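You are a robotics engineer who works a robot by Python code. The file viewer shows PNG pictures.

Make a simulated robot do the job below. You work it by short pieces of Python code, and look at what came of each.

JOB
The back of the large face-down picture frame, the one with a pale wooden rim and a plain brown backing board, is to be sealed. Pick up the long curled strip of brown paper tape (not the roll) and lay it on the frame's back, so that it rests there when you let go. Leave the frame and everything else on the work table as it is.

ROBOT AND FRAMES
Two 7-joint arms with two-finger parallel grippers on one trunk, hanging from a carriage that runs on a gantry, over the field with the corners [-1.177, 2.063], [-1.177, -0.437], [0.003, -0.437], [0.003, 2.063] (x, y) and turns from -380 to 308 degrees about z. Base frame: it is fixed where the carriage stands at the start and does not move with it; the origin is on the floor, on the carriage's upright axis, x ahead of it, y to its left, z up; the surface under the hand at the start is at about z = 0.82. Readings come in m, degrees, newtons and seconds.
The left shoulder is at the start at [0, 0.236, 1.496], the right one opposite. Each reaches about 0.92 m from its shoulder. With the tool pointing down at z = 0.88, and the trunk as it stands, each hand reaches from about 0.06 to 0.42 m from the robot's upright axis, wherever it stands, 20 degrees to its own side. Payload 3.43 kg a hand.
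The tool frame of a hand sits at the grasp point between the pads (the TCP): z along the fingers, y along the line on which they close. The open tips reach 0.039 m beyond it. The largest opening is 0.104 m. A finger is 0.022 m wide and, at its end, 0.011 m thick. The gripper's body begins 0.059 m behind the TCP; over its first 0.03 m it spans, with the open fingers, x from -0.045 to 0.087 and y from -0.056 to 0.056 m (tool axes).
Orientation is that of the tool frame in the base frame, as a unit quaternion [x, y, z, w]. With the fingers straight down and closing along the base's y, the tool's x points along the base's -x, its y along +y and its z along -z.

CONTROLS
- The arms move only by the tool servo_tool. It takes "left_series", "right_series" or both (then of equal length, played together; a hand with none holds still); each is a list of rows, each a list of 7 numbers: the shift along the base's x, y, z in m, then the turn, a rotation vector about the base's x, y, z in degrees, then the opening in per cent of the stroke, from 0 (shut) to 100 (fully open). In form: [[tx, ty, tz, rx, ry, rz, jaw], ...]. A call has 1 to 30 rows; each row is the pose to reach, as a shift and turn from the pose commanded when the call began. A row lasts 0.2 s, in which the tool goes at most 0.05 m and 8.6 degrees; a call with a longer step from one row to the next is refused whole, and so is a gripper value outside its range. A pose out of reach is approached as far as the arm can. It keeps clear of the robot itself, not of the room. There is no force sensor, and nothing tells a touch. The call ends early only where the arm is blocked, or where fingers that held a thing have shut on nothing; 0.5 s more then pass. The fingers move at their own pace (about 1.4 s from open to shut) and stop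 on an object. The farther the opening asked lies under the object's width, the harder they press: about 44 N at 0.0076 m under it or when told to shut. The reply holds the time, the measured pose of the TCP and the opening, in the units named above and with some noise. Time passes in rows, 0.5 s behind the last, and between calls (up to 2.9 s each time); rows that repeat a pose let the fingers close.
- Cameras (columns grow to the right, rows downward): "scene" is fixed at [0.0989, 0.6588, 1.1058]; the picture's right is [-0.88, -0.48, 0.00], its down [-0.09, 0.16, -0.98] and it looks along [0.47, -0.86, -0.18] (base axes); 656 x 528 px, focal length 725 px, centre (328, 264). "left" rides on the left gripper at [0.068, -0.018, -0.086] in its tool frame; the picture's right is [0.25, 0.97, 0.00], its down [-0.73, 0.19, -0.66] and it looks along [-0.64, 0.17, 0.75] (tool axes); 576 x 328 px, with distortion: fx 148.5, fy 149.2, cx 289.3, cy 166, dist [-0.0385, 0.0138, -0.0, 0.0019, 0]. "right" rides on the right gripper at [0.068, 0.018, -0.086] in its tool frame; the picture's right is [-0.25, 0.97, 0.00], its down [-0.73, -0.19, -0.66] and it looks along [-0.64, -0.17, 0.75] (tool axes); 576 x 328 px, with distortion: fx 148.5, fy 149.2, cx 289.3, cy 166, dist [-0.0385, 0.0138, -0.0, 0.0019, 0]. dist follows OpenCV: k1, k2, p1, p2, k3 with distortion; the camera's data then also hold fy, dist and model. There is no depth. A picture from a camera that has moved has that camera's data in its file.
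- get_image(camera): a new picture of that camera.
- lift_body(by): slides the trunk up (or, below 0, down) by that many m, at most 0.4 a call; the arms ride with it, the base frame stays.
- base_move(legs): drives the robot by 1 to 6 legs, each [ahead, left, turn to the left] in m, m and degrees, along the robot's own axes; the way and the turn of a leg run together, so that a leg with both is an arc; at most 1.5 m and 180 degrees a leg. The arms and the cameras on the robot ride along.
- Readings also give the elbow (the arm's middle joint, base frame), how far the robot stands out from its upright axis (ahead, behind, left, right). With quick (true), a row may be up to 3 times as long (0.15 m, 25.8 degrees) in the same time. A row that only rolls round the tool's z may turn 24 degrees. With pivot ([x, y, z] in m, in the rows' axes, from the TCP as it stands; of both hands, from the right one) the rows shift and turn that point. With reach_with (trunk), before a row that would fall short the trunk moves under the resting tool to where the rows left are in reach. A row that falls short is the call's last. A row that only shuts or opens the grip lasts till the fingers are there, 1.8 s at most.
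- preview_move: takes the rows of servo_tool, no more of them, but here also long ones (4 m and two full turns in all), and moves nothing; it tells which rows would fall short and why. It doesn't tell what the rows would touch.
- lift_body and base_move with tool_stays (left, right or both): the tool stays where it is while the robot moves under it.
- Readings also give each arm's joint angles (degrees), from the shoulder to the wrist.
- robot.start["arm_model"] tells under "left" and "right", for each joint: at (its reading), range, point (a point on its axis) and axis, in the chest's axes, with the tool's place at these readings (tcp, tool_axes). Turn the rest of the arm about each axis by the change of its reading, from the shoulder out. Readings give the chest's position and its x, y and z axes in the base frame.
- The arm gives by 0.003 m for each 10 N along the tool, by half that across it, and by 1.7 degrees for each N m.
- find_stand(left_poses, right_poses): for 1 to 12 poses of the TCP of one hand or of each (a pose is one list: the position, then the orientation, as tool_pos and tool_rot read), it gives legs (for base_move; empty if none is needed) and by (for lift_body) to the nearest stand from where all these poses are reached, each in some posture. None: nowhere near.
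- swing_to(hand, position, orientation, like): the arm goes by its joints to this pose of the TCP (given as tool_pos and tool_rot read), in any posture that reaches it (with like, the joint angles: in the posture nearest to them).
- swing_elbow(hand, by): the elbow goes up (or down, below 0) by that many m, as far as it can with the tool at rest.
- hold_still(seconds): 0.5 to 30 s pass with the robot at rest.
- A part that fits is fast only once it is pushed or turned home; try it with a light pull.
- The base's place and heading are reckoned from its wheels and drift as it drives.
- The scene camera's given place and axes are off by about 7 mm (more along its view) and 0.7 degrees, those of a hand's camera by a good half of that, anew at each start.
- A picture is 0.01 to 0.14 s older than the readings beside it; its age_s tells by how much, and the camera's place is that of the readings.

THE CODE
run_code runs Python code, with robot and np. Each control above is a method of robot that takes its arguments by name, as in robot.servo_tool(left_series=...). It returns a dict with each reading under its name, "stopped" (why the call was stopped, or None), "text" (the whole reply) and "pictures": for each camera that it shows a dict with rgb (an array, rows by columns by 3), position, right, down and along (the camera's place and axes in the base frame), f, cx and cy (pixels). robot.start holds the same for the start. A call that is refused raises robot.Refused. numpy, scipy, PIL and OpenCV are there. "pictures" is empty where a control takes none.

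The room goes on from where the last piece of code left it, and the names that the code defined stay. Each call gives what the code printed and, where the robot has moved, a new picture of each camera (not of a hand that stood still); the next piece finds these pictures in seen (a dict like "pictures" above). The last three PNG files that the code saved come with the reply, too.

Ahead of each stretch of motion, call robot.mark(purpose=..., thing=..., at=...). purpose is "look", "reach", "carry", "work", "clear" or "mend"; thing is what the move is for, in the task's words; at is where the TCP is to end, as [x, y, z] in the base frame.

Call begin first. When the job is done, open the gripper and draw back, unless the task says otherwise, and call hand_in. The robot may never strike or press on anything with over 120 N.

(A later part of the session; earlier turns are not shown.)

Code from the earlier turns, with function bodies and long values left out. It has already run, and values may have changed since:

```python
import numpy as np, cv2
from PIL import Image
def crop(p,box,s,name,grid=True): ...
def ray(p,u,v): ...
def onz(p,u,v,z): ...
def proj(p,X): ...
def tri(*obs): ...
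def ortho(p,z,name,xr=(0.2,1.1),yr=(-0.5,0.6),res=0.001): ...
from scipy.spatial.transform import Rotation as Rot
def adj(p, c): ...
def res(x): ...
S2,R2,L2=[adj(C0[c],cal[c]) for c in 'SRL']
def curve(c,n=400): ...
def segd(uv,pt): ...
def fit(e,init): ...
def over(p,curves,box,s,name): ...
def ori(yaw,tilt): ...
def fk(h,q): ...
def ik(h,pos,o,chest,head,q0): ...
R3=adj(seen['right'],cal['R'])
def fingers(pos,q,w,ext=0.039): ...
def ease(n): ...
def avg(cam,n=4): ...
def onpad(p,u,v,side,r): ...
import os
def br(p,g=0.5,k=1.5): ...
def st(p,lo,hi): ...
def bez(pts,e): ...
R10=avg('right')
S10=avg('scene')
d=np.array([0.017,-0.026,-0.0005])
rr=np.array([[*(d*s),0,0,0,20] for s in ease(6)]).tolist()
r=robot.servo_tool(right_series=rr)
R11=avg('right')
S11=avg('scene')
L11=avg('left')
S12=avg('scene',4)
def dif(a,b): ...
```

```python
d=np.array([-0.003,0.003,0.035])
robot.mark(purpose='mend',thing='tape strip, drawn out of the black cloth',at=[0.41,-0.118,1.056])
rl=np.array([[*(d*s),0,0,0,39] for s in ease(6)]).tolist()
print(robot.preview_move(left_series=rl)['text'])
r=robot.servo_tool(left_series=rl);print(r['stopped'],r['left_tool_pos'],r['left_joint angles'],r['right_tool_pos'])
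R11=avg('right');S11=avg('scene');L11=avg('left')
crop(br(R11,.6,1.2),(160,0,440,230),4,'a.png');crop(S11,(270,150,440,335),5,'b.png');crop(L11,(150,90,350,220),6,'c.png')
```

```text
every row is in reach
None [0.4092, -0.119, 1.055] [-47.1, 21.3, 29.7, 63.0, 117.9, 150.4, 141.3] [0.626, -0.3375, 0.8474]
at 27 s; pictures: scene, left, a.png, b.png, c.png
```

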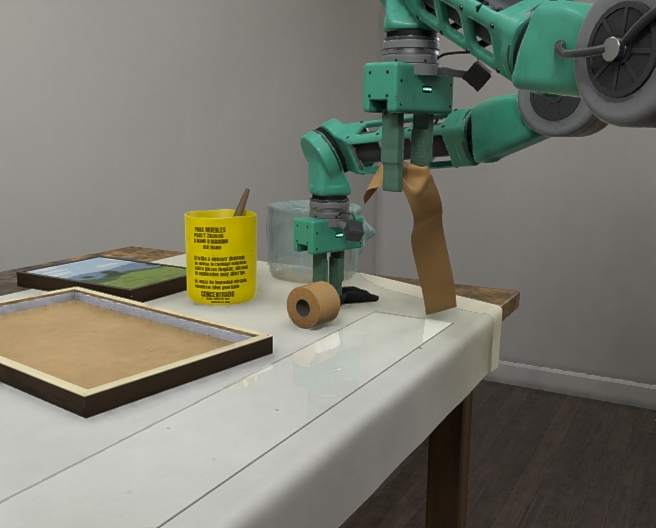

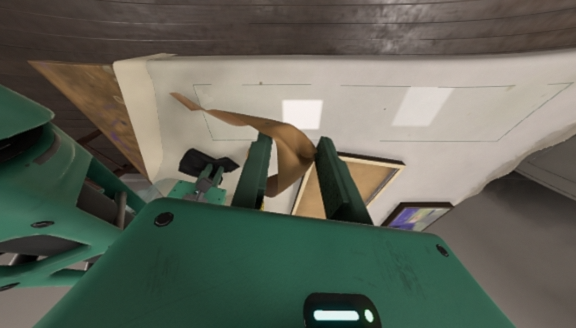

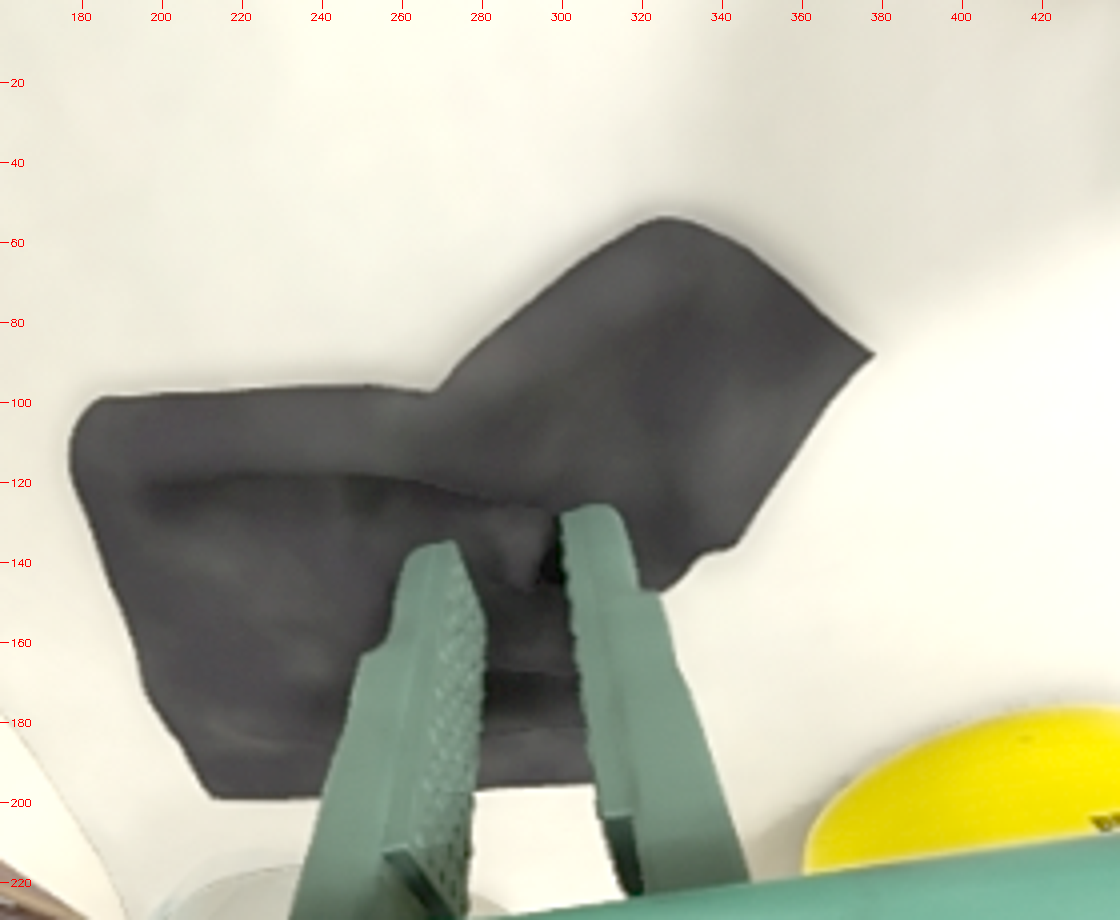

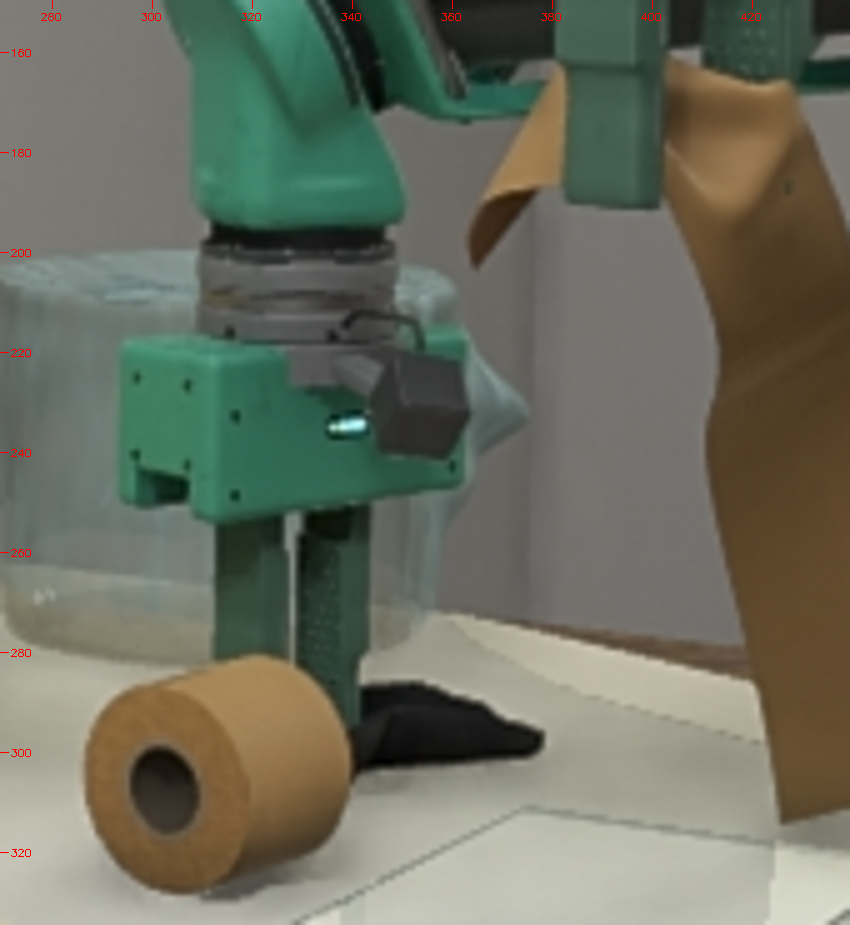

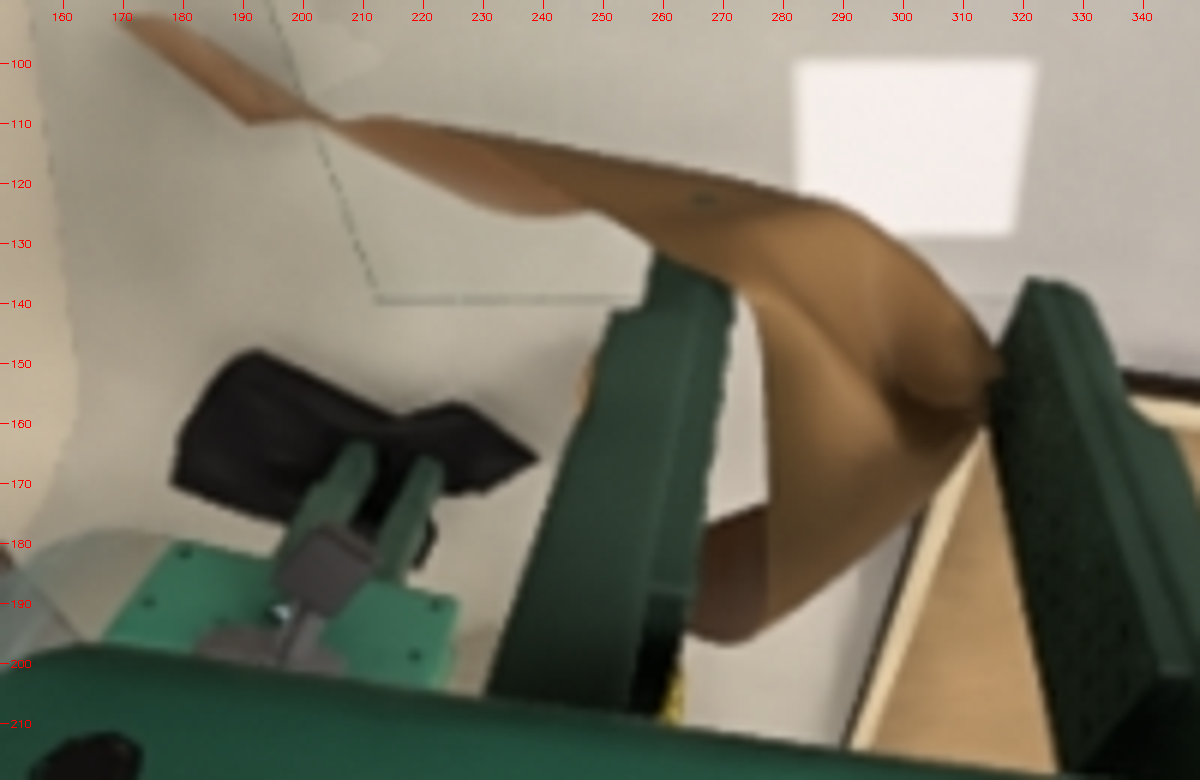

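```python
S12=avg('scene');L12=avg('left')
print(tri((L12,191,110),(S12,426,314.3)),tri((L12,169,93),(S12,456,307.5)))
ims=[]
for p in(R2,R11):
    ortho(br(p,.6,1.1),0.829,'t.png',xr=(0.48,0.74),yr=(-0.46,-0.18),res=0.0004);ims.append(np.array(Image.open('t.png')))
os.remove('t.png')
Image.fromarray(np.hstack(ims)).save('a.png')
crop(S12,(340,150,500,335),5,'b.png')
```

```text
(array([ 0.4579, -0.3388,  0.8226]), [array([0.2, 0.3]), array([0.4, 0.1])]) (array([ 0.4195, -0.361 ,  0.8336]), [array([0.1, 0.1]), array([ 0.1, -0. ])])
at 27 s; pictures: a.png, b.png
```

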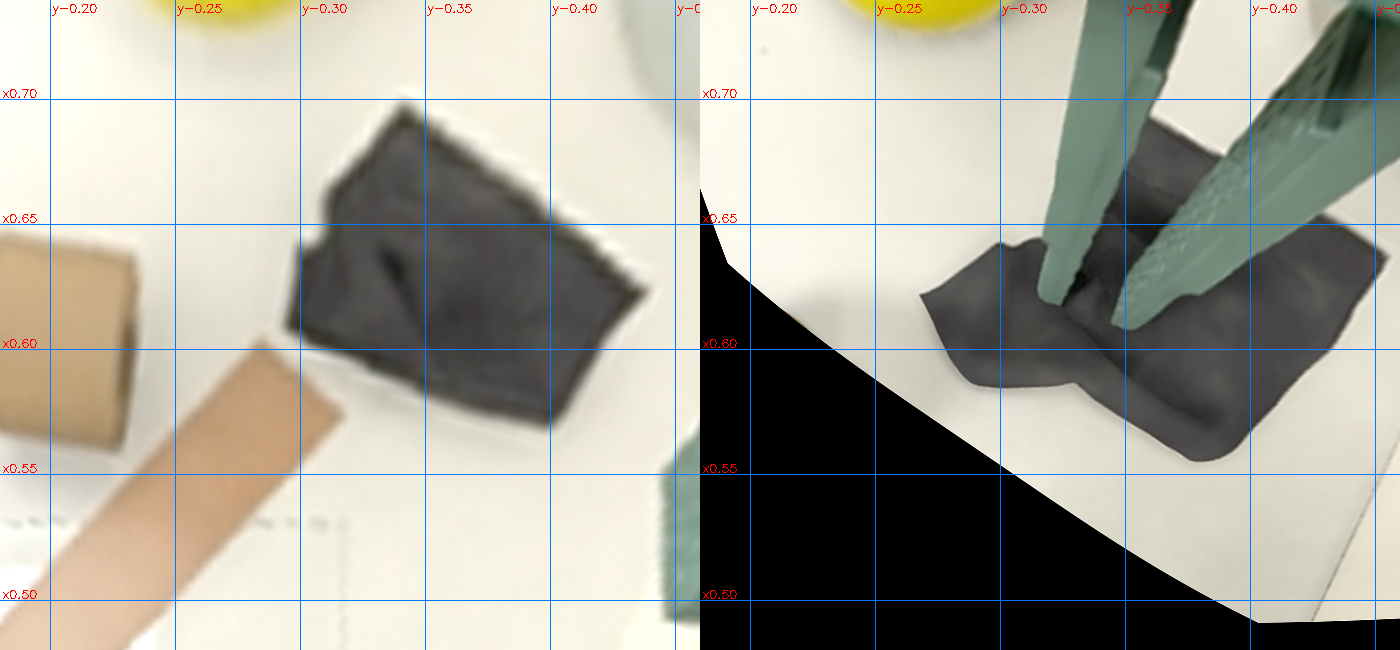

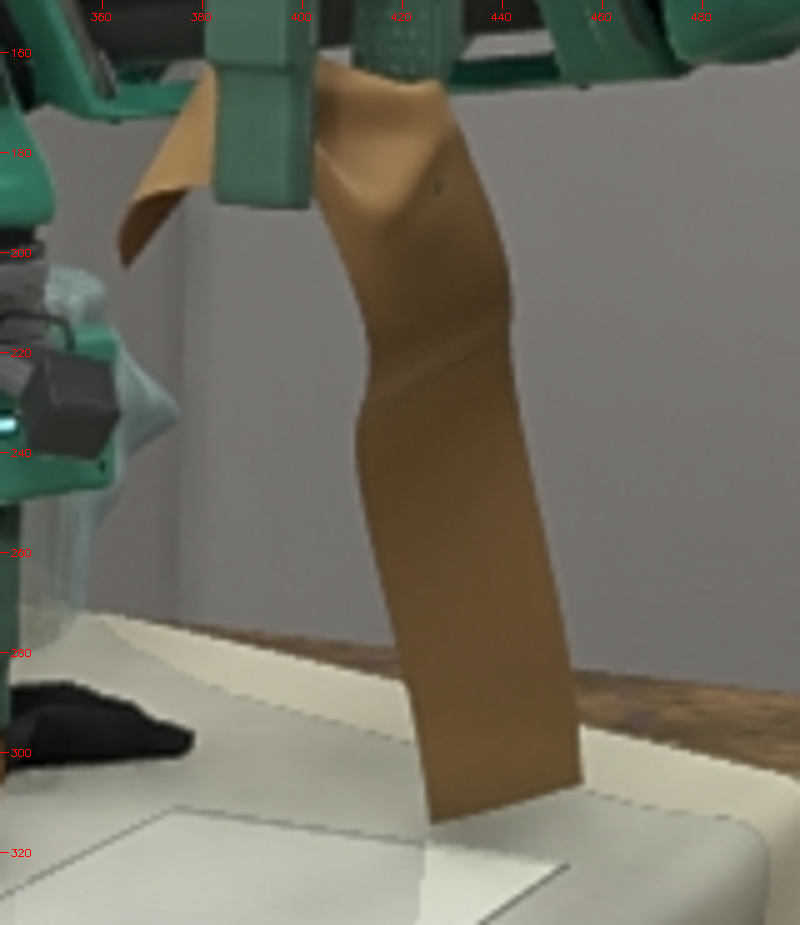

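```python
print('door corner',onz(R3,135,137,0).round(2),onz(R3,0,248,0).round(2))
e=ease(8)
pR=np.array(r['right_tool_pos']);pL=np.array(r['left_tool_pos'])
pr=bez([[0,0,0],[0,0,.07],[-0.06,-0.03,0.11]],e)
pl=bez([[0,0,0],[0,0.005,.04],[0.005,0.03,0.07]],e)
rr=[[*map(float,p),0,0,0,20] for p in pr];rl=[[*map(float,p),0,0,0,39] for p in pl]
print(robot.preview_move(left_series=rl,right_series=rr)['text'])
robot.mark(purpose='carry',thing='long curled strip of brown paper tape',at=(pL+pl[-1]).tolist())
r=robot.servo_tool(left_series=rl,right_series=rr);print(r['text'])
```

```text
door corner [-0.1  -1.74  0.  ] [-0.65 -5.89  0.  ]
every row is in reach
t: 28.6
left_tool_pos: [0.4164, -0.0873, 1.126]
left_tool_rot: [0.129, 0.992, -0.001, 0.002]
left_grip_width: 0.0405
left_joint angles: [-44.3, 12.8, 58.9, 45.1, 110.9, 158.4, 131.5]
left_elbow: [0.1294, 0.1173, 1.2019]
right_tool_pos: [0.5671, -0.3689, 0.9562]
right_tool_rot: [0.166, 0.986, -0.001, 0.002]
right_grip_width: 0.021
right_joint angles: [23.3, 29.4, -7.5, 84.7, 129.5, 135.1, 134.3]
right_elbow: [0.2047, -0.2757, 1.1]
left joints allow a turn about the tool's z of: [320.0, -40.0]
right joints allow a turn about the tool's z of: [30.0, -310.0]
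trunk travel left (down, up): [-0.388, 0.252]
robot x, y, heading: [0.0007, -0.0002, 8.9]
stands out: [0.559, 0.1, 0.336, 0.512]
chest position: [-0.0003, 0.0004, 1.3765]
chest axes: [[0.988, 0.1542, -0.0001], [-0.1542, 0.988, 0.0], [0.0001, 0.0, 1.0]]
at 29 s; pictures: scene, right, left
```

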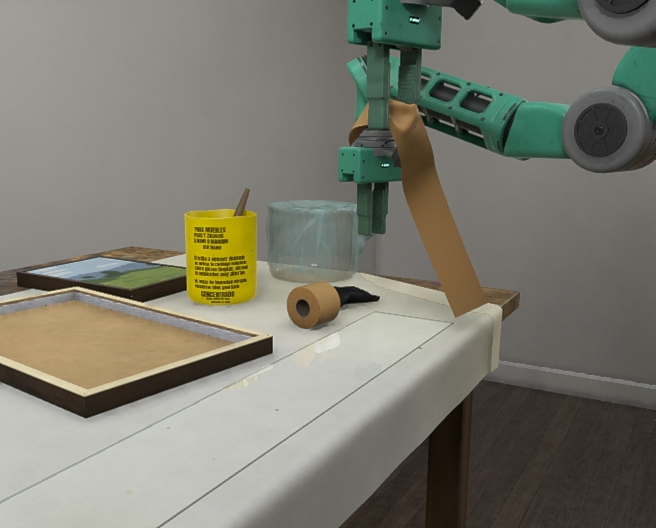

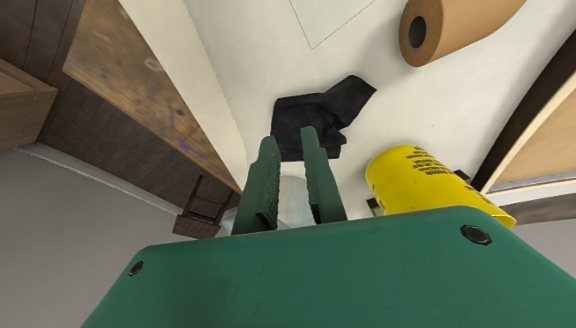

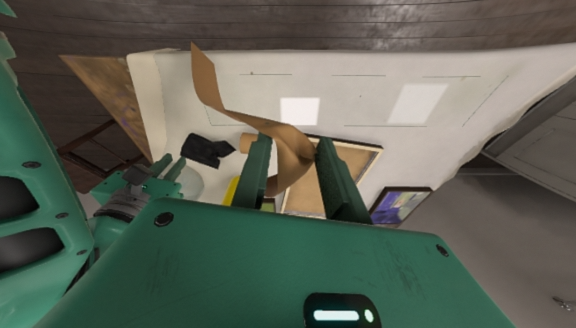

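```python
S13=avg('scene',2);L13=avg('left',3)
crop(S13,(330,80,510,335),4,'a.png');crop(L13,(170,30,340,205),6,'b.png')
```

```text
at 29 s; pictures: a.png, b.png
```

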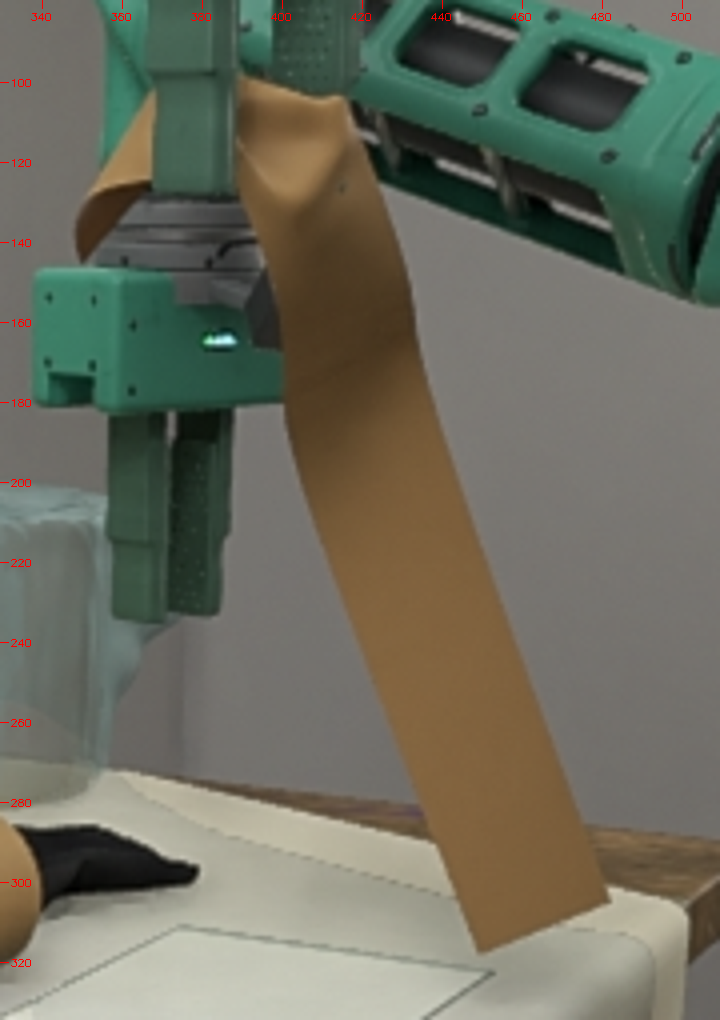

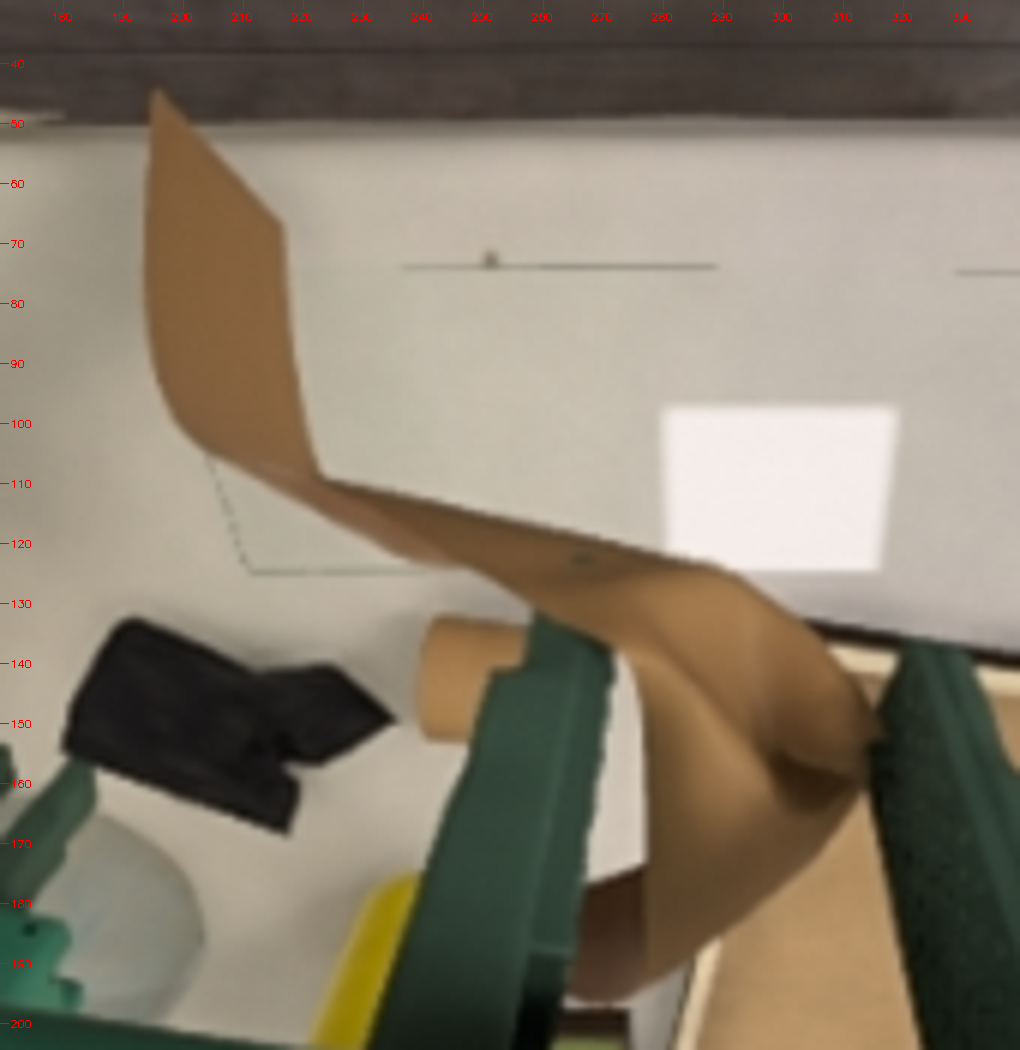

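```python
pL=np.array(r['left_tool_pos'])
cPt=tri((L13,217,67),(S13,449.3,317.5));cMt=tri((L13,195.7,44),(S13,482.3,304.7));print(cPt,cMt)
print(cPt[0]-pL,cMt[0]-pL)
def match(uvS,polyL):
    polyL=np.array(polyL,float);best=None
    for a,b in zip(polyL[:-1],polyL[1:]):
        for t in np.linspace(0,1,25):
            X,e=tri((L13,*(a+t*(b-a))),(S13,*uvS));n=np.linalg.norm(e)
            if best is None or n<best[1]:best=(X,round(n,1))
    return best
PL=[(217,67),(218,85),(220,99),(223,109),(255,116.5),(289,123.5),(305,136),(316,149)]
ML=[(195.7,44),(193.7,70),(195,90),(199,99),(205,105),(222,114),(238,122.5),(247,124),(258,131),(272,137)]
for uv in[(437,290),(420,240),(404,197),(400.5,180),(399.5,155),(390,128)]:print('P',uv,match(uv,PL))
for uv in[(468,265),(448,210),(434,167),(432,150),(424,125),(416,104)]:print('M',uv,match(uv,ML))
```

```text
(array([ 0.3914, -0.2451,  0.8489]), [array([0.1, 0.2]), array([0.4, 0. ])]) (array([ 0.3533, -0.2656,  0.8673]), [array([0.2, 0.4]), array([ 0.4, -0. ])])
[-0.025  -0.1578 -0.2771] [-0.0631 -0.1783 -0.2587]
P (437, 290) (array([ 0.4074, -0.2347,  0.8868]), np.float64(0.1))
P (420, 240) (array([ 0.4249, -0.2097,  0.9556]), np.float64(0.1))
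P (404, 197) (array([ 0.4257, -0.1515,  1.0156]), np.float64(0.1))
P (400.5, 180) (array([ 0.4211, -0.1271,  1.0377]), np.float64(0.1))
P (399.5, 155) (array([ 0.4128, -0.1013,  1.0675]), np.float64(0.0))
P (390, 128) (array([ 0.4152, -0.0772,  1.0972]), np.float64(0.2))
M (468, 265) (array([ 0.3709, -0.248 ,  0.9222]), np.float64(0.3))
M (448, 210) (array([ 0.3927, -0.2205,  0.9956]), np.float64(0.2))
M (434, 167) (array([ 0.4009, -0.1835,  1.0511]), np.float64(0.2))
M (432, 150) (array([ 0.3979, -0.1656,  1.0721]), np.float64(0.0))
M (424, 125) (array([ 0.3975, -0.1344,  1.101 ]), np.float64(0.0))
M (416, 104) (array([ 0.3973, -0.1061,  1.1236]), np.float64(0.0))
at 29 s; pictures: none, as the robot has not moved
```

```python
qL=np.array(r['left_joint angles'])
for cz in(1.476,):
  for hd in(-50,-60,-70):
    q=qL;print(cz,hd)
    for head,pos,yaw in[(8.9,[.58,.05,1.226],15),(-20,[.58,.05,1.226],15),(hd,[.58,.05,1.226],15),(hd,[.72,.04,1.22],25),(hd,[.85,.02,1.19],30),(hd,[.85,.02,1.15],30),(hd,[.75,.05,1.06],30),(hd,[.64,.085,.95],30),(hd,[.655,.08,.90],30)]:
        q,e=ik('left',np.array(pos),ori(yaw,0),[0,0,cz],head,q);print('  ',head,pos,q.round(0),round(e,1))
```

```text
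1.476 -50
   8.9 [0.58, 0.05, 1.226] [-25.  45.  25.  41. 123. 144. 154.] 0.0
   -20 [0.58, 0.05, 1.226] [  1.   1.  78.  35. 117. 152. 151.] 0.0
   -50 [0.58, 0.05, 1.226] [ 36. -36.  95.  60. 106. 164. 135.] 1.2
   -50 [0.72, 0.04, 1.22] [ 38.   8.  70.  35. 119. 149. 156.] 0.0
   -50 [0.85, 0.02, 1.19] [ 39.  68. -13.  49. 133. 131. 172.] 6.4
   -50 [0.85, 0.02, 1.15] [ 39.  64. -13.  50. 136. 126. 172.] 17.3
   -50 [0.75, 0.05, 1.06] [ 40.  38. -13.  78. 132. 131. 172.] 0.8
   -50 [0.64, 0.085, 0.95] [ 43.  16. -13.  93. 139. 123. 172.] 12.8
   -50 [0.655, 0.08, 0.9] [ 44.  21. -13.  81. 146. 113. 172.] 28.9
1.476 -60
   8.9 [0.58, 0.05, 1.226] [-25.  45.  25.  41. 123. 144. 154.] 0.0
   -20 [0.58, 0.05, 1.226] [  1.   1.  78.  35. 117. 152. 151.] 0.0
   -60 [0.58, 0.05, 1.226] [ 50. -46.  95.  70. 106. 164. 131.] 4.6
   -60 [0.72, 0.04, 1.22] [ 51.  -1.  78.  37. 117. 151. 151.] 0.0
   -60 [0.85, 0.02, 1.19] [ 51.  53.   4.  52. 127. 139. 165.] 0.0
   -60 [0.85, 0.02, 1.15] [ 51.  54.  -4.  54. 132. 132. 170.] 0.0
   -60 [0.75, 0.05, 1.06] [ 53.  28.  -2.  81. 129. 136. 166.] 0.0
   -60 [0.64, 0.085, 0.95] [ 56.  11. -13. 100. 139. 121. 172.] 2.6
   -60 [0.655, 0.08, 0.9] [ 57.  15. -13.  88. 145. 113. 172.] 17.9
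1.476 -70
   8.9 [0.58, 0.05, 1.226] [-25.  45.  25.  41. 123. 144. 154.] 0.0
   -20 [0.58, 0.05, 1.226] [  1.   1.  78.  35. 117. 152. 151.] 0.0
   -70 [0.58, 0.05, 1.226] [ 65. -53.  95.  77. 106. 164. 126.] 5.6
   -70 [0.72, 0.04, 1.22] [ 65.  -8.  82.  41. 115. 154. 144.] 0.0
   -70 [0.85, 0.02, 1.19] [ 64.  41.  19.  50. 123. 143. 159.] 0.0
   -70 [0.85, 0.02, 1.15] [ 64.  47.  -0.  61. 127. 139. 163.] 0.0
   -70 [0.75, 0.05, 1.06] [ 67.  23.  -0.  86. 127. 139. 160.] 0.0
   -70 [0.64, 0.085, 0.95] [ 71.   2.  -3.  98. 139. 121. 168.] 0.0
   -70 [0.655, 0.08, 0.9] [ 71.  11. -13.  92. 145. 111. 172.] 6.4
at 29 s; pictures: none, as the robot has not moved
```

```python
robot.mark(purpose='carry',thing='long curled strip of brown paper tape',at=[0.655,0.07,0.905])
r=robot.lift_body(by=0.10);print(r['stopped'],r['left_tool_pos'],r['right_tool_pos'])
S14=avg('scene',1);crop(S14,(250,0,560,400),2,'a.png')
pR=np.array(r['right_tool_pos']);pL=np.array(r['left_tool_pos'])
e=ease(13)
pl=bez([pL,[0.47,0.02,1.226],[0.59,0.055,1.22]],e)-pL
pr=bez([pR,[0.42,-0.36,1.07]],e)-pR
rl=[[*map(float,p),0,0,float(45*s),39] for p,s in zip(pl,e)];rr=[[*map(float,p),0,0,0,20] for p in pr]
pv=robot.preview_move(left_series=rl,right_series=rr)['text'];print(pv)
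if not r['stopped'] and pv.startswith('every'):
    r=robot.servo_tool(left_series=rl,right_series=rr);print(r['text'])
```

```text
None [0.415, -0.0886, 1.224] [0.5669, -0.3687, 1.057]
every row is in reach
t: 34.5
left_tool_pos: [0.5904, 0.0551, 1.2212]
left_tool_rot: [-0.26, 0.966, 0.0, 0.002]
left_grip_width: 0.0405
left_joint angles: [-24.7, 46.4, 26.7, 35.7, 126.3, 139.4, 172.5]
left_elbow: [0.2359, 0.1526, 1.3511]
right_tool_pos: [0.4194, -0.3583, 1.0706]
right_tool_rot: [0.167, 0.986, -0.001, 0.002]
right_grip_width: 0.021
right_joint angles: [27.1, 0.1, 3.5, 112.4, 113.2, 155.8, 114.1]
right_elbow: [0.0804, -0.2451, 1.1528]
left joints allow a turn about the tool's z of: [350.0, 0.0]
right joints allow a turn about the tool's z of: [60.0, -300.0]
trunk travel left (down, up): [-0.488, 0.152]
robot x, y, heading: [0.0007, -0.0001, 8.9]
stands out: [0.651, 0.099, 0.33, 0.48]
chest position: [0.0003, 0.0008, 1.4735]
chest axes: [[0.988, 0.1542, -0.0001], [-0.1542, 0.988, 0.0001], [0.0001, -0.0001, 1.0]]
at 35 s; pictures: scene, right, left, a.png
```

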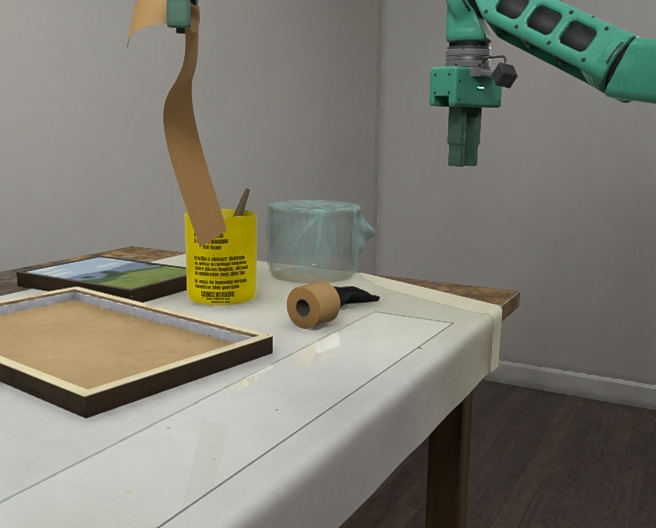

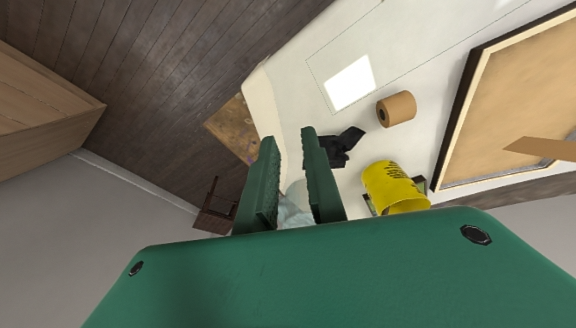

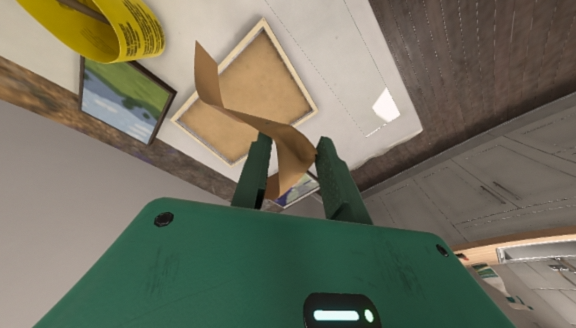

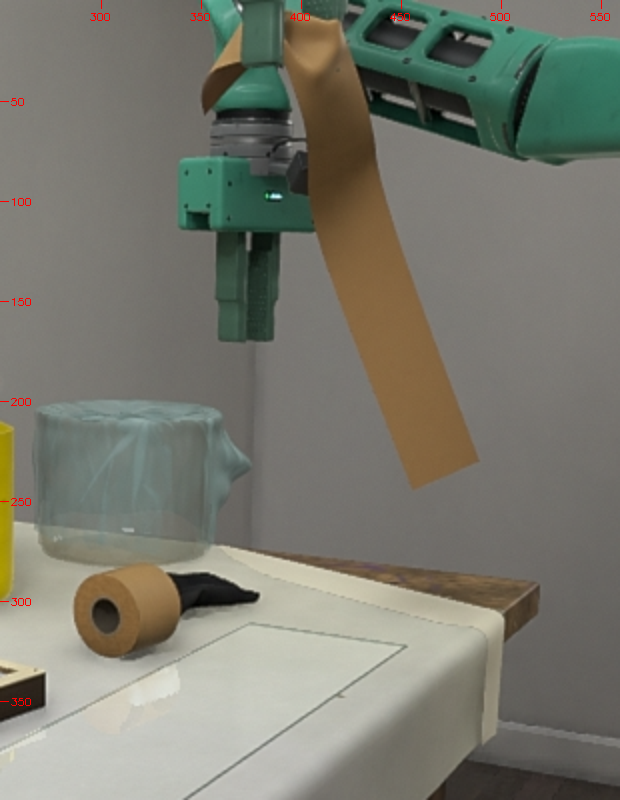

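```python
qL=np.array(r['left_joint angles'])
T=np.array([0.905,-0.007,0.828])
def pol(T,az,rad,dz): return T+[rad*np.cos(np.radians(az)),rad*np.sin(np.radians(az)),dz]
for hd in(-50,-54):
    q=qL;print(hd)
    seq=[(h,np.array([.59,.055,1.221]),30) for h in(0,-20,-40,hd)]+[(hd,pol(T,*a),y) for a,y in[((111,.175,.31),20),((111,.175,.27),20),((135,.21,.225),20),((150,.24,.175),19),((157,.258,.12),18),((160,.265,.075),17)]]
    for head,pos,yaw in seq:
        q,e=ik('left',pos,ori(yaw,0),[0,0,1.4735],head,q);print('  ',head,pos.round(3),q.round(0),round(e,1))
```

```text
-50
   0 [0.59  0.055 1.221] [-17.  36.  30.  48. 116. 153. 163.] 0.0
   -20 [0.59  0.055 1.221] [  2.   5.  71.  40. 114. 155. 162.] 0.0
   -40 [0.59  0.055 1.221] [ 24. -21.  88.  51. 107. 163. 153.] 0.0
   -50 [0.59  0.055 1.221] [ 37. -33.  94.  58. 106. 164. 149.] 0.0
   -50 [0.842 0.156 1.138] [ 50.  52.   6.  43. 136. 125. 155.] 0.0
   -50 [0.842 0.156 1.098] [ 50.  55.  -3.  44. 140. 118. 160.] 0.0
   -50 [0.757 0.141 1.053] [ 49.  31.  -0.  72. 133. 130. 154.] 0.0
   -50 [0.697 0.113 1.003] [ 46.  20.  -1.  83. 135. 127. 158.] 0.0
   -50 [0.668 0.094 0.948] [ 43.  15.  -2.  83. 141. 117. 166.] 0.0
   -50 [0.656 0.084 0.903] [ 42.  14.  -3.  78. 146. 108. 171.] 0.0
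-54
   0 [0.59  0.055 1.221] [-17.  36.  30.  48. 116. 153. 163.] 0.0
   -20 [0.59  0.055 1.221] [  2.   5.  71.  40. 114. 155. 162.] 0.0
   -40 [0.59  0.055 1.221] [ 24. -21.  88.  51. 107. 163. 153.] 0.0
   -54 [0.59  0.055 1.221] [ 42. -38.  95.  61. 106. 164. 148.] 0.7
   -54 [0.842 0.156 1.138] [ 56.  47.  10.  45. 134. 128. 153.] 0.0
   -54 [0.842 0.156 1.098] [ 56.  51.  -2.  49. 138. 122. 157.] 0.0
   -54 [0.757 0.141 1.053] [ 54.  29.   1.  75. 132. 132. 152.] 0.0
   -54 [0.697 0.113 1.003] [ 51.  17.  -1.  85. 134. 128. 156.] 0.0
   -54 [0.668 0.094 0.948] [ 49.  12.  -2.  85. 140. 118. 164.] 0.0
   -54 [0.656 0.084 0.903] [ 47.  11.  -3.  81. 145. 108. 169.] 0.0
at 35 s; pictures: none, as the robot has not moved
```

```python
r=robot.base_move(legs=[[0,0,-60]],tool_stays='left');print(r['stopped']);print(r['text'])
S15=avg('scene',1);L15=avg('left',2)
crop(S15,(100,0,280,270),4,'a.png');crop(L15,(160,10,340,205),5,'b.png')
```

```text
None
t: 43.8
left_tool_pos: [0.5909, 0.0605, 1.2224]
left_tool_rot: [-0.265, 0.964, 0.002, 0.0]
left_grip_width: 0.0405
left_joint angles: [38.1, -33.8, 93.9, 58.1, 104.5, 165.0, 147.7]
left_elbow: [0.2482, 0.1356, 1.2923]
right_tool_pos: [-0.0965, -0.5447, 1.0692]
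right_tool_rot: [0.634, 0.774, 0.0, 0.001]
right_grip_width: 0.021
right_joint angles: [27.1, 0.1, 3.5, 112.3, 113.3, 155.8, 114.2]
right_elbow: [-0.1695, -0.1983, 1.1561]
trunk travel left (down, up): [-0.487, 0.153]
robot x, y, heading: [-0.0032, 0.0013, -50.7]
stands out: [0.411, 0.16, 0.552, 0.48]
chest position: [0.0004, 0.0008, 1.4737]
chest axes: [[0.6352, -0.7723, 0.0], [0.7723, 0.6352, 0.0001], [-0.0001, 0.0, 1.0]]
at 44 s; pictures: scene, right, left, a.png, b.png
```

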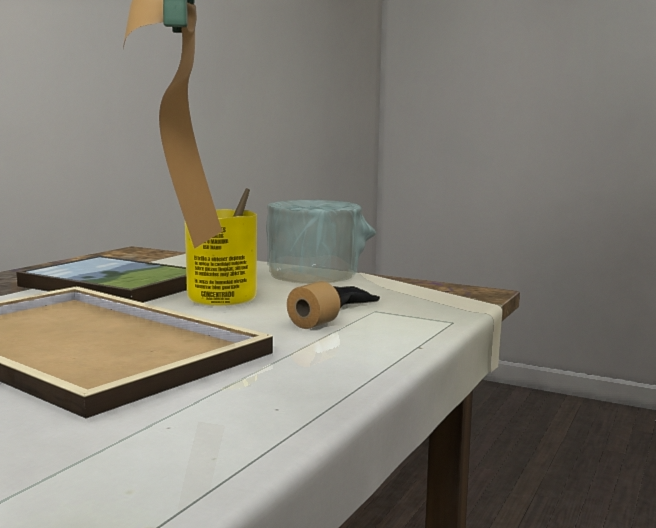

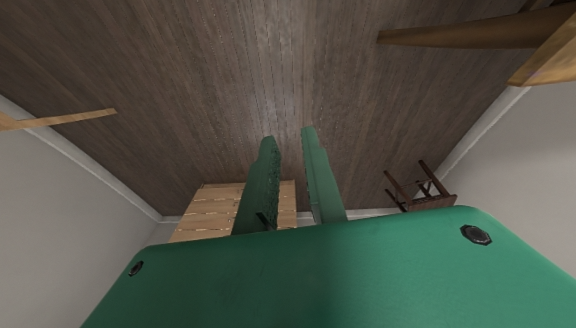

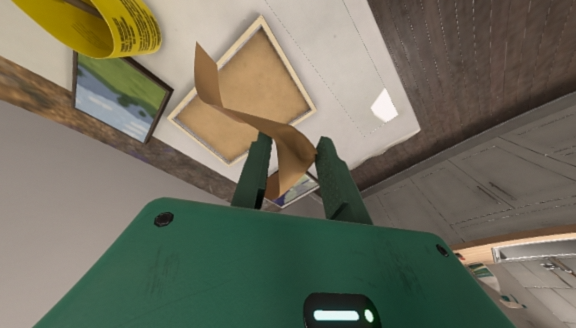

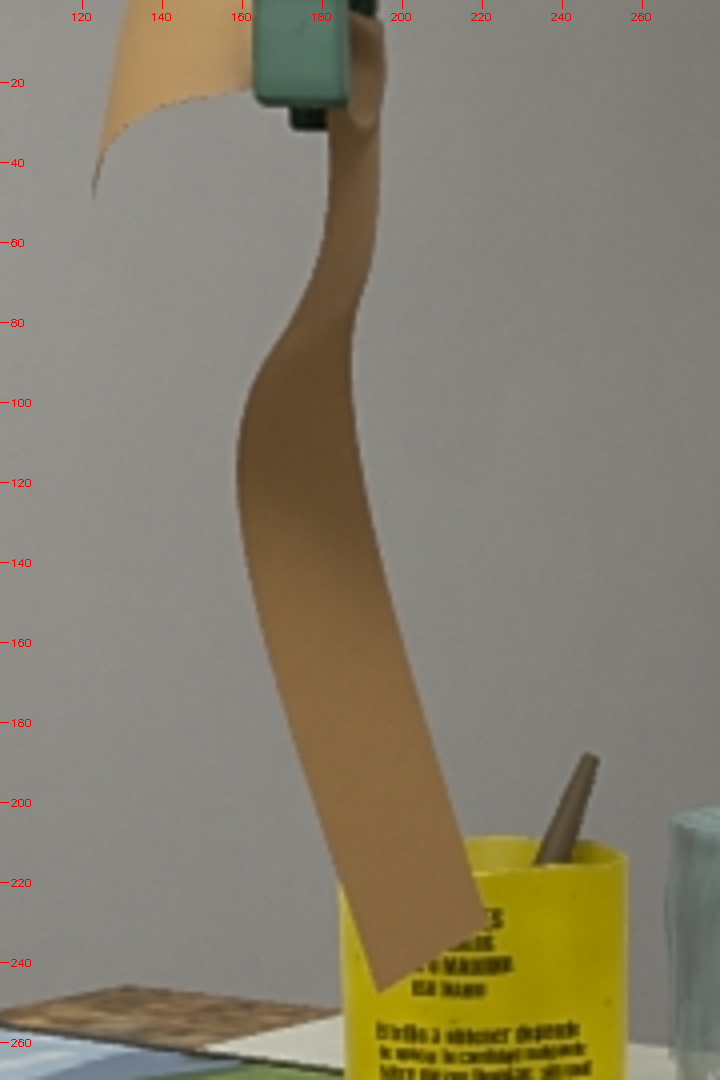

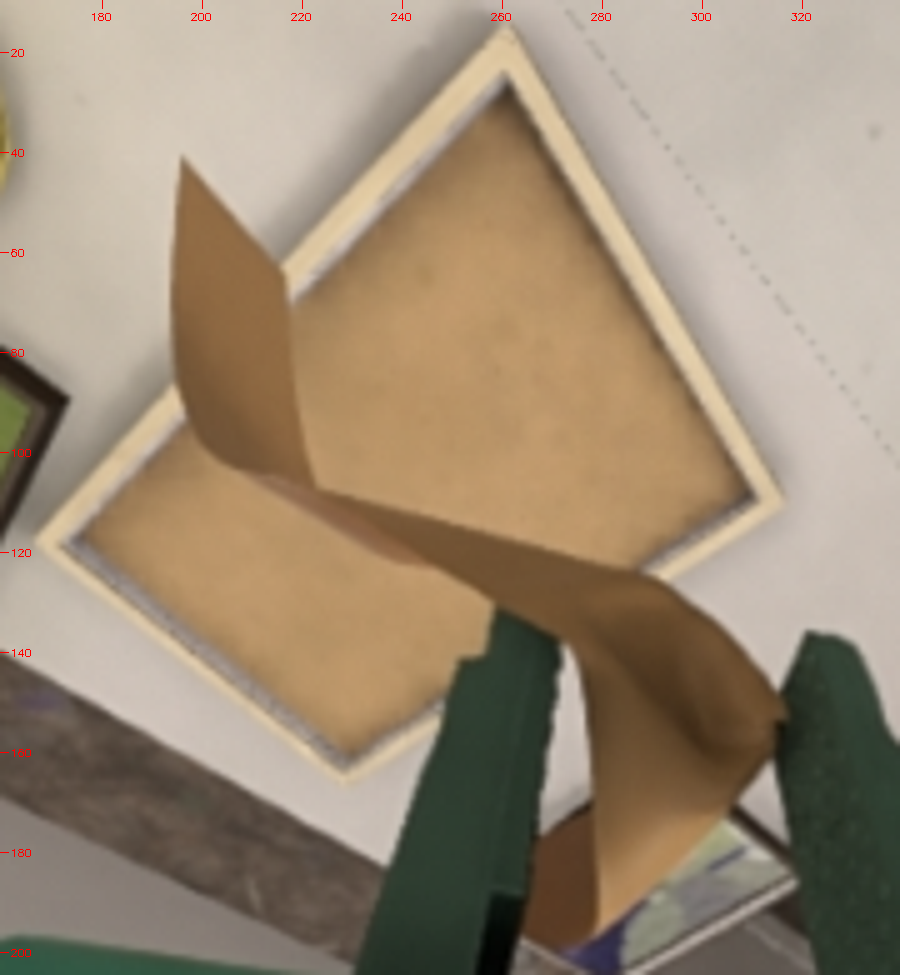

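```python
pL=np.array(r['left_tool_pos'])
a=tri((L15,217,64),(S15,194.5,247.7));b=tri((L15,196,40.3),(S15,221.5,231));print(a,b)
print([onz(L15,*uv,.844).round(3) for uv in[(260.5,14),(316.5,110),(228.5,166),(166.5,118)]])
yaw0=2*np.degrees(np.arctan2(0.265,0.964))
Rz=Rot.from_euler('z',20-yaw0,degrees=True)
oP=Rz.apply(a[0]-pL);oM=Rz.apply(b[0]-pL);print(yaw0,oP,oM)
H0=T-(oP+oM)/2;H0[2]=0.828-oP[2];print('touch',H0)
from scipy.interpolate import PchipInterpolator
def path(way,n,e=None):
    way=np.array(way,float);s=np.r_[0,np.cumsum(np.linalg.norm(np.diff(way[:,:3],axis=0),axis=1))]
    return PchipInterpolator(s/s[-1],way)(ease(n) if e is None else e)
way=[[*pL,yaw0],[0.76,0.125,1.185,24],[*(H0+[-.004,-.002,.03]),20],[*(H0+[0,0,-.003]),20],[*pol(T,125,.192,.245),20],[*pol(T,137,.21,.215),20]]
n=21;t=np.arange(1,n+1)/n
from scipy.stats import beta
W=path(way,n,beta.cdf(t,1.8,2.4))
rl=[[*map(float,w[:3]-pL),0,0,float(w[3]-yaw0),39] for w in W]
print(W.round(3))
pv=robot.preview_move(left_series=rl)['text'];print(pv)
if pv.startswith('every') and np.linalg.norm(H0-[.842,.156,1.105])<.02:
    robot.mark(purpose='carry',thing='long curled strip of brown paper tape',at=[0.656,0.084,0.903])
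    r=robot.servo_tool(left_series=rl);print(r['stopped']);print(r['text']);Wl=W[-1]
```

```text
(array([ 0.6787, -0.0695,  0.9415]), [array([-0. , -0.2]), array([-0.3, -0.1])]) (array([ 0.6661, -0.111 ,  0.9591]), [array([-0. , -0.1]), array([-0.2, -0. ])])
[array([ 0.56 , -0.066,  0.844]), array([0.605, 0.193, 0.844]), array([1.01 , 0.119, 0.844]), array([ 0.97 , -0.138,  0.844])]
30.74145087053524 [ 0.06203252 -0.14408611 -0.2809    ] [ 0.04191863 -0.1825106  -0.2633    ]
touch [0.85302442 0.15629835 1.1089    ]
[[ 0.597  0.063  1.222 30.508]
 [ 0.612  0.069  1.221 29.961]
 [ 0.632  0.077  1.218 29.189]
 [ 0.656  0.087  1.214 28.245]
 [ 0.683  0.097  1.208 27.172]
 [ 0.712  0.108  1.2   26.006]
 [ 0.742  0.118  1.191 24.781]
 [ 0.772  0.129  1.181 23.474]
 [ 0.807  0.14   1.169 21.824]
 [ 0.837  0.15   1.154 20.446]
 [ 0.85   0.155  1.135 20.   ]
 [ 0.853  0.156  1.106 20.   ]
 [ 0.838  0.155  1.091 20.   ]
 [ 0.812  0.153  1.081 20.   ]
 [ 0.792  0.15   1.071 20.   ]
 [ 0.778  0.146  1.062 20.   ]
 [ 0.767  0.143  1.055 20.   ]
 [ 0.76   0.14   1.049 20.   ]
 [ 0.755  0.138  1.045 20.   ]
 [ 0.752  0.136  1.043 20.   ]
 [ 0.751  0.136  1.043 20.   ]]
every row is in reach
None
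t: 48.4
left_tool_pos: [0.7525, 0.136, 1.0433]
left_tool_rot: [-0.173, 0.985, 0.001, 0.002]
left_grip_width: 0.0405
left_joint angles: [49.2, 14.7, 37.2, 45.2, 139.1, 119.7, 160.5]
left_elbow: [0.3743, 0.1447, 1.2455]
right_tool_pos: [-0.0965, -0.5448, 1.0692]
right_tool_rot: [0.634, 0.774, 0.0, 0.001]
right_grip_width: 0.021
right_joint angles: [27.1, 0.8, 2.0, 113.0, 113.3, 155.7, 114.2]
right_elbow: [-0.1695, -0.1983, 1.1561]
left joints allow a turn about the tool's z of: [340.0, -10.0]
trunk travel left (down, up): [-0.487, 0.153]
robot x, y, heading: [-0.0032, 0.0013, -50.7]
stands out: [0.433, 0.1, 0.723, 0.48]
chest position: [-0.0008, 0.001, 1.4741]
chest axes: [[0.6353, -0.7723, 0.0], [0.7723, 0.6353, 0.0], [0.0, 0.0, 1.0]]
at 48 s; pictures: scene, left
```

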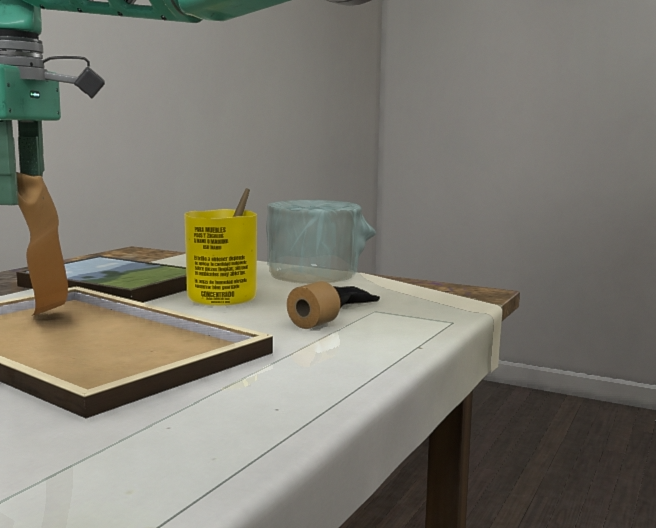

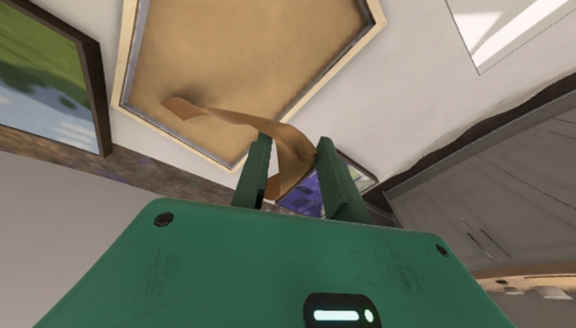

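```python
S16=avg('scene',1);L16=avg('left',2)
crop(S16,(0,160,140,340),5,'a.png');crop(L16,(140,70,340,205),6,'b.png')
print(onz(L16,183,120,.829).round(3),onz(L16,161,103,.829).round(3))
```

```text
[ 0.935 -0.02   0.829] [ 0.921 -0.064  0.829]
at 48 s; pictures: a.png, b.png
```

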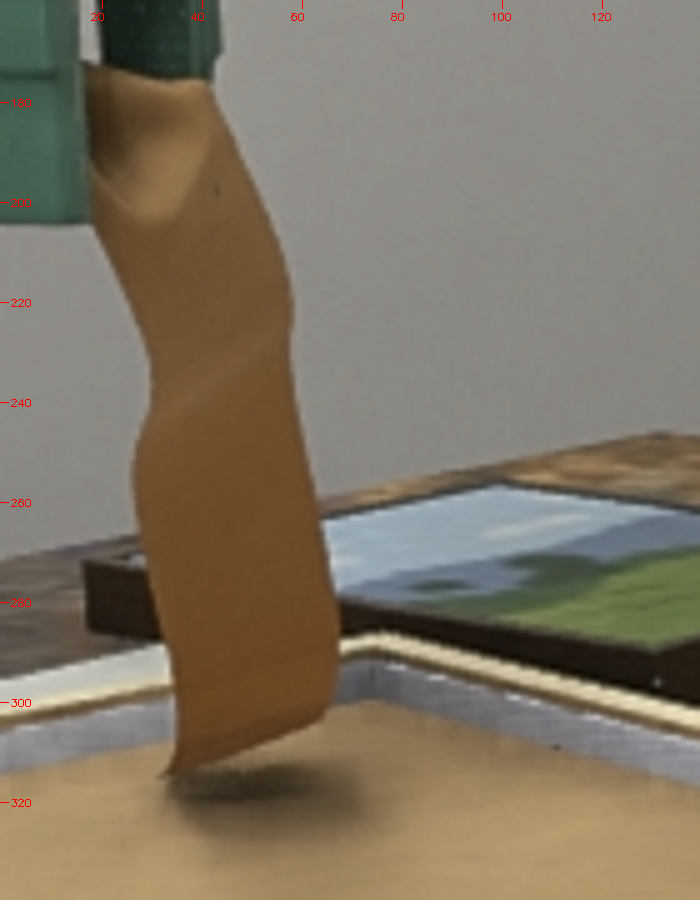

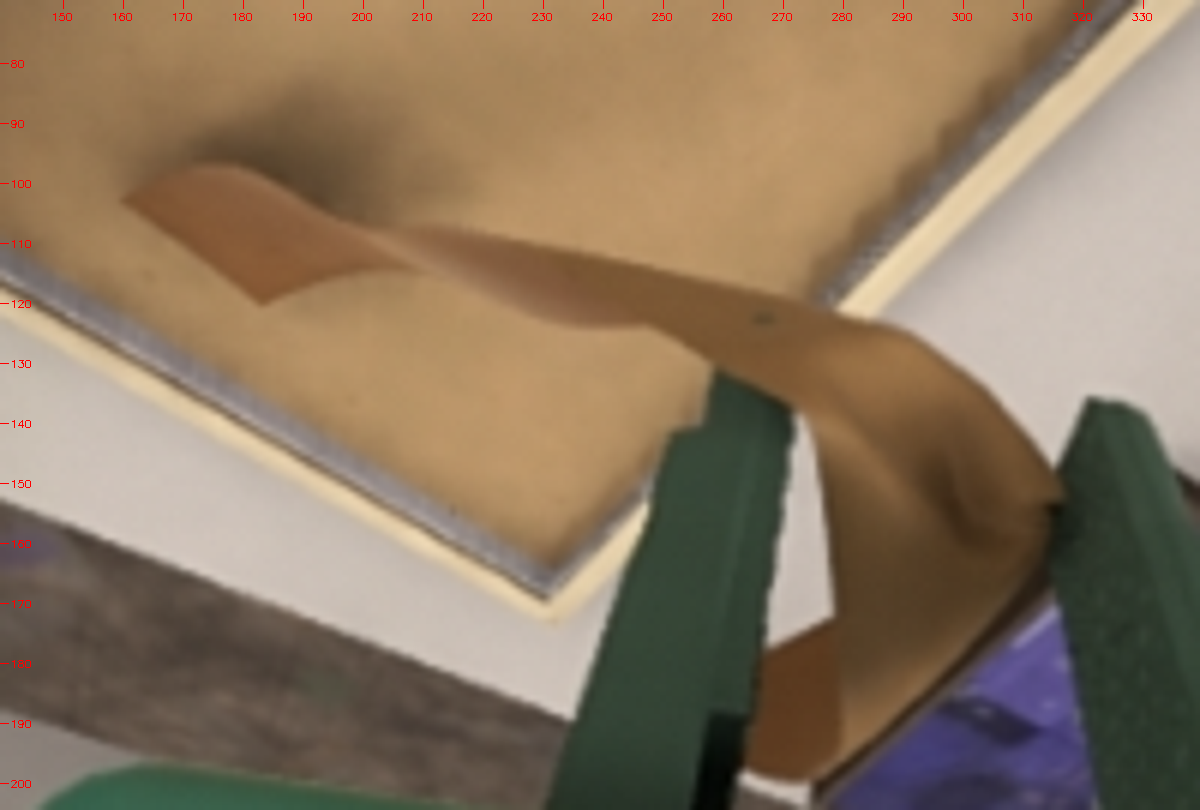

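```python
print(tri((L16,183,120.3),(S16,32,315.3)))
T2=np.array([0.92,-0.036,0.828])
way=[list(Wl),[*pol(T2,148,.252,.170),18],[*pol(T2,156,.267,.118),15.5],[*pol(T2,159,.268,.073),14]]
W=path(way,11)
rl=[[*map(float,w[:3]-Wl[:3]),0,0,float(w[3]-Wl[3]),39] for w in W];print(W.round(3))
pv=robot.preview_move(left_series=rl)['text'];print(pv)
if pv.startswith('every'):
    robot.mark(purpose='carry',thing='long curled strip of brown paper tape',at=W[-1,:3].tolist())
    r=robot.servo_tool(left_series=rl);print(r['stopped']);print(r['text'])
    S17=avg('scene',1);L17=avg('left',2)
    crop(S17,(0,240,280,420),4,'a.png');crop(L17,(100,40,420,230),4,'b.png')
```

```text
(array([ 0.9352, -0.0221,  0.827 ]), [array([-0.5, -1.1]), array([-1.7, -0.3])])
[[ 0.748  0.134  1.041 19.908]
 [ 0.741  0.127  1.034 19.638]
 [ 0.729  0.117  1.024 19.188]
 [ 0.716  0.106  1.01  18.566]
 [ 0.703  0.095  0.994 17.796]
 [ 0.689  0.084  0.974 16.815]
 [ 0.678  0.076  0.954 15.827]
 [ 0.674  0.069  0.934 15.059]
 [ 0.671  0.064  0.917 14.488]
 [ 0.67   0.061  0.905 14.128]
 [ 0.67   0.06   0.901 14.   ]]
every row is in reach
None
t: 51.0
left_tool_pos: [0.6691, 0.062, 0.9016]
left_tool_rot: [-0.123, 0.992, 0.001, -0.001]
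left_grip_width: 0.0405
left_joint angles: [40.2, 4.7, 23.9, 56.2, 148.0, 102.6, 172.6]
left_elbow: [0.3044, 0.1292, 1.1855]
right_tool_pos: [-0.0964, -0.5451, 1.0695]
right_tool_rot: [0.634, 0.774, 0.0, 0.001]
right_grip_width: 0.021
right_joint angles: [27.1, 0.0, 4.0, 112.1, 112.7, 156.3, 113.6]
right_elbow: [-0.1719, -0.1988, 1.151]
left joints allow a turn about the tool's z of: [350.0, 0.0]
trunk travel left (down, up): [-0.487, 0.153]
robot x, y, heading: [-0.0032, 0.0012, -50.7]
stands out: [0.439, 0.1, 0.612, 0.481]
chest position: [0.0002, -0.0006, 1.4712]
chest axes: [[0.6353, -0.7723, 0.0001], [0.7723, 0.6353, 0.0], [0.0, 0.0, 1.0]]
at 51 s; pictures: scene, left, a.png, b.png
```

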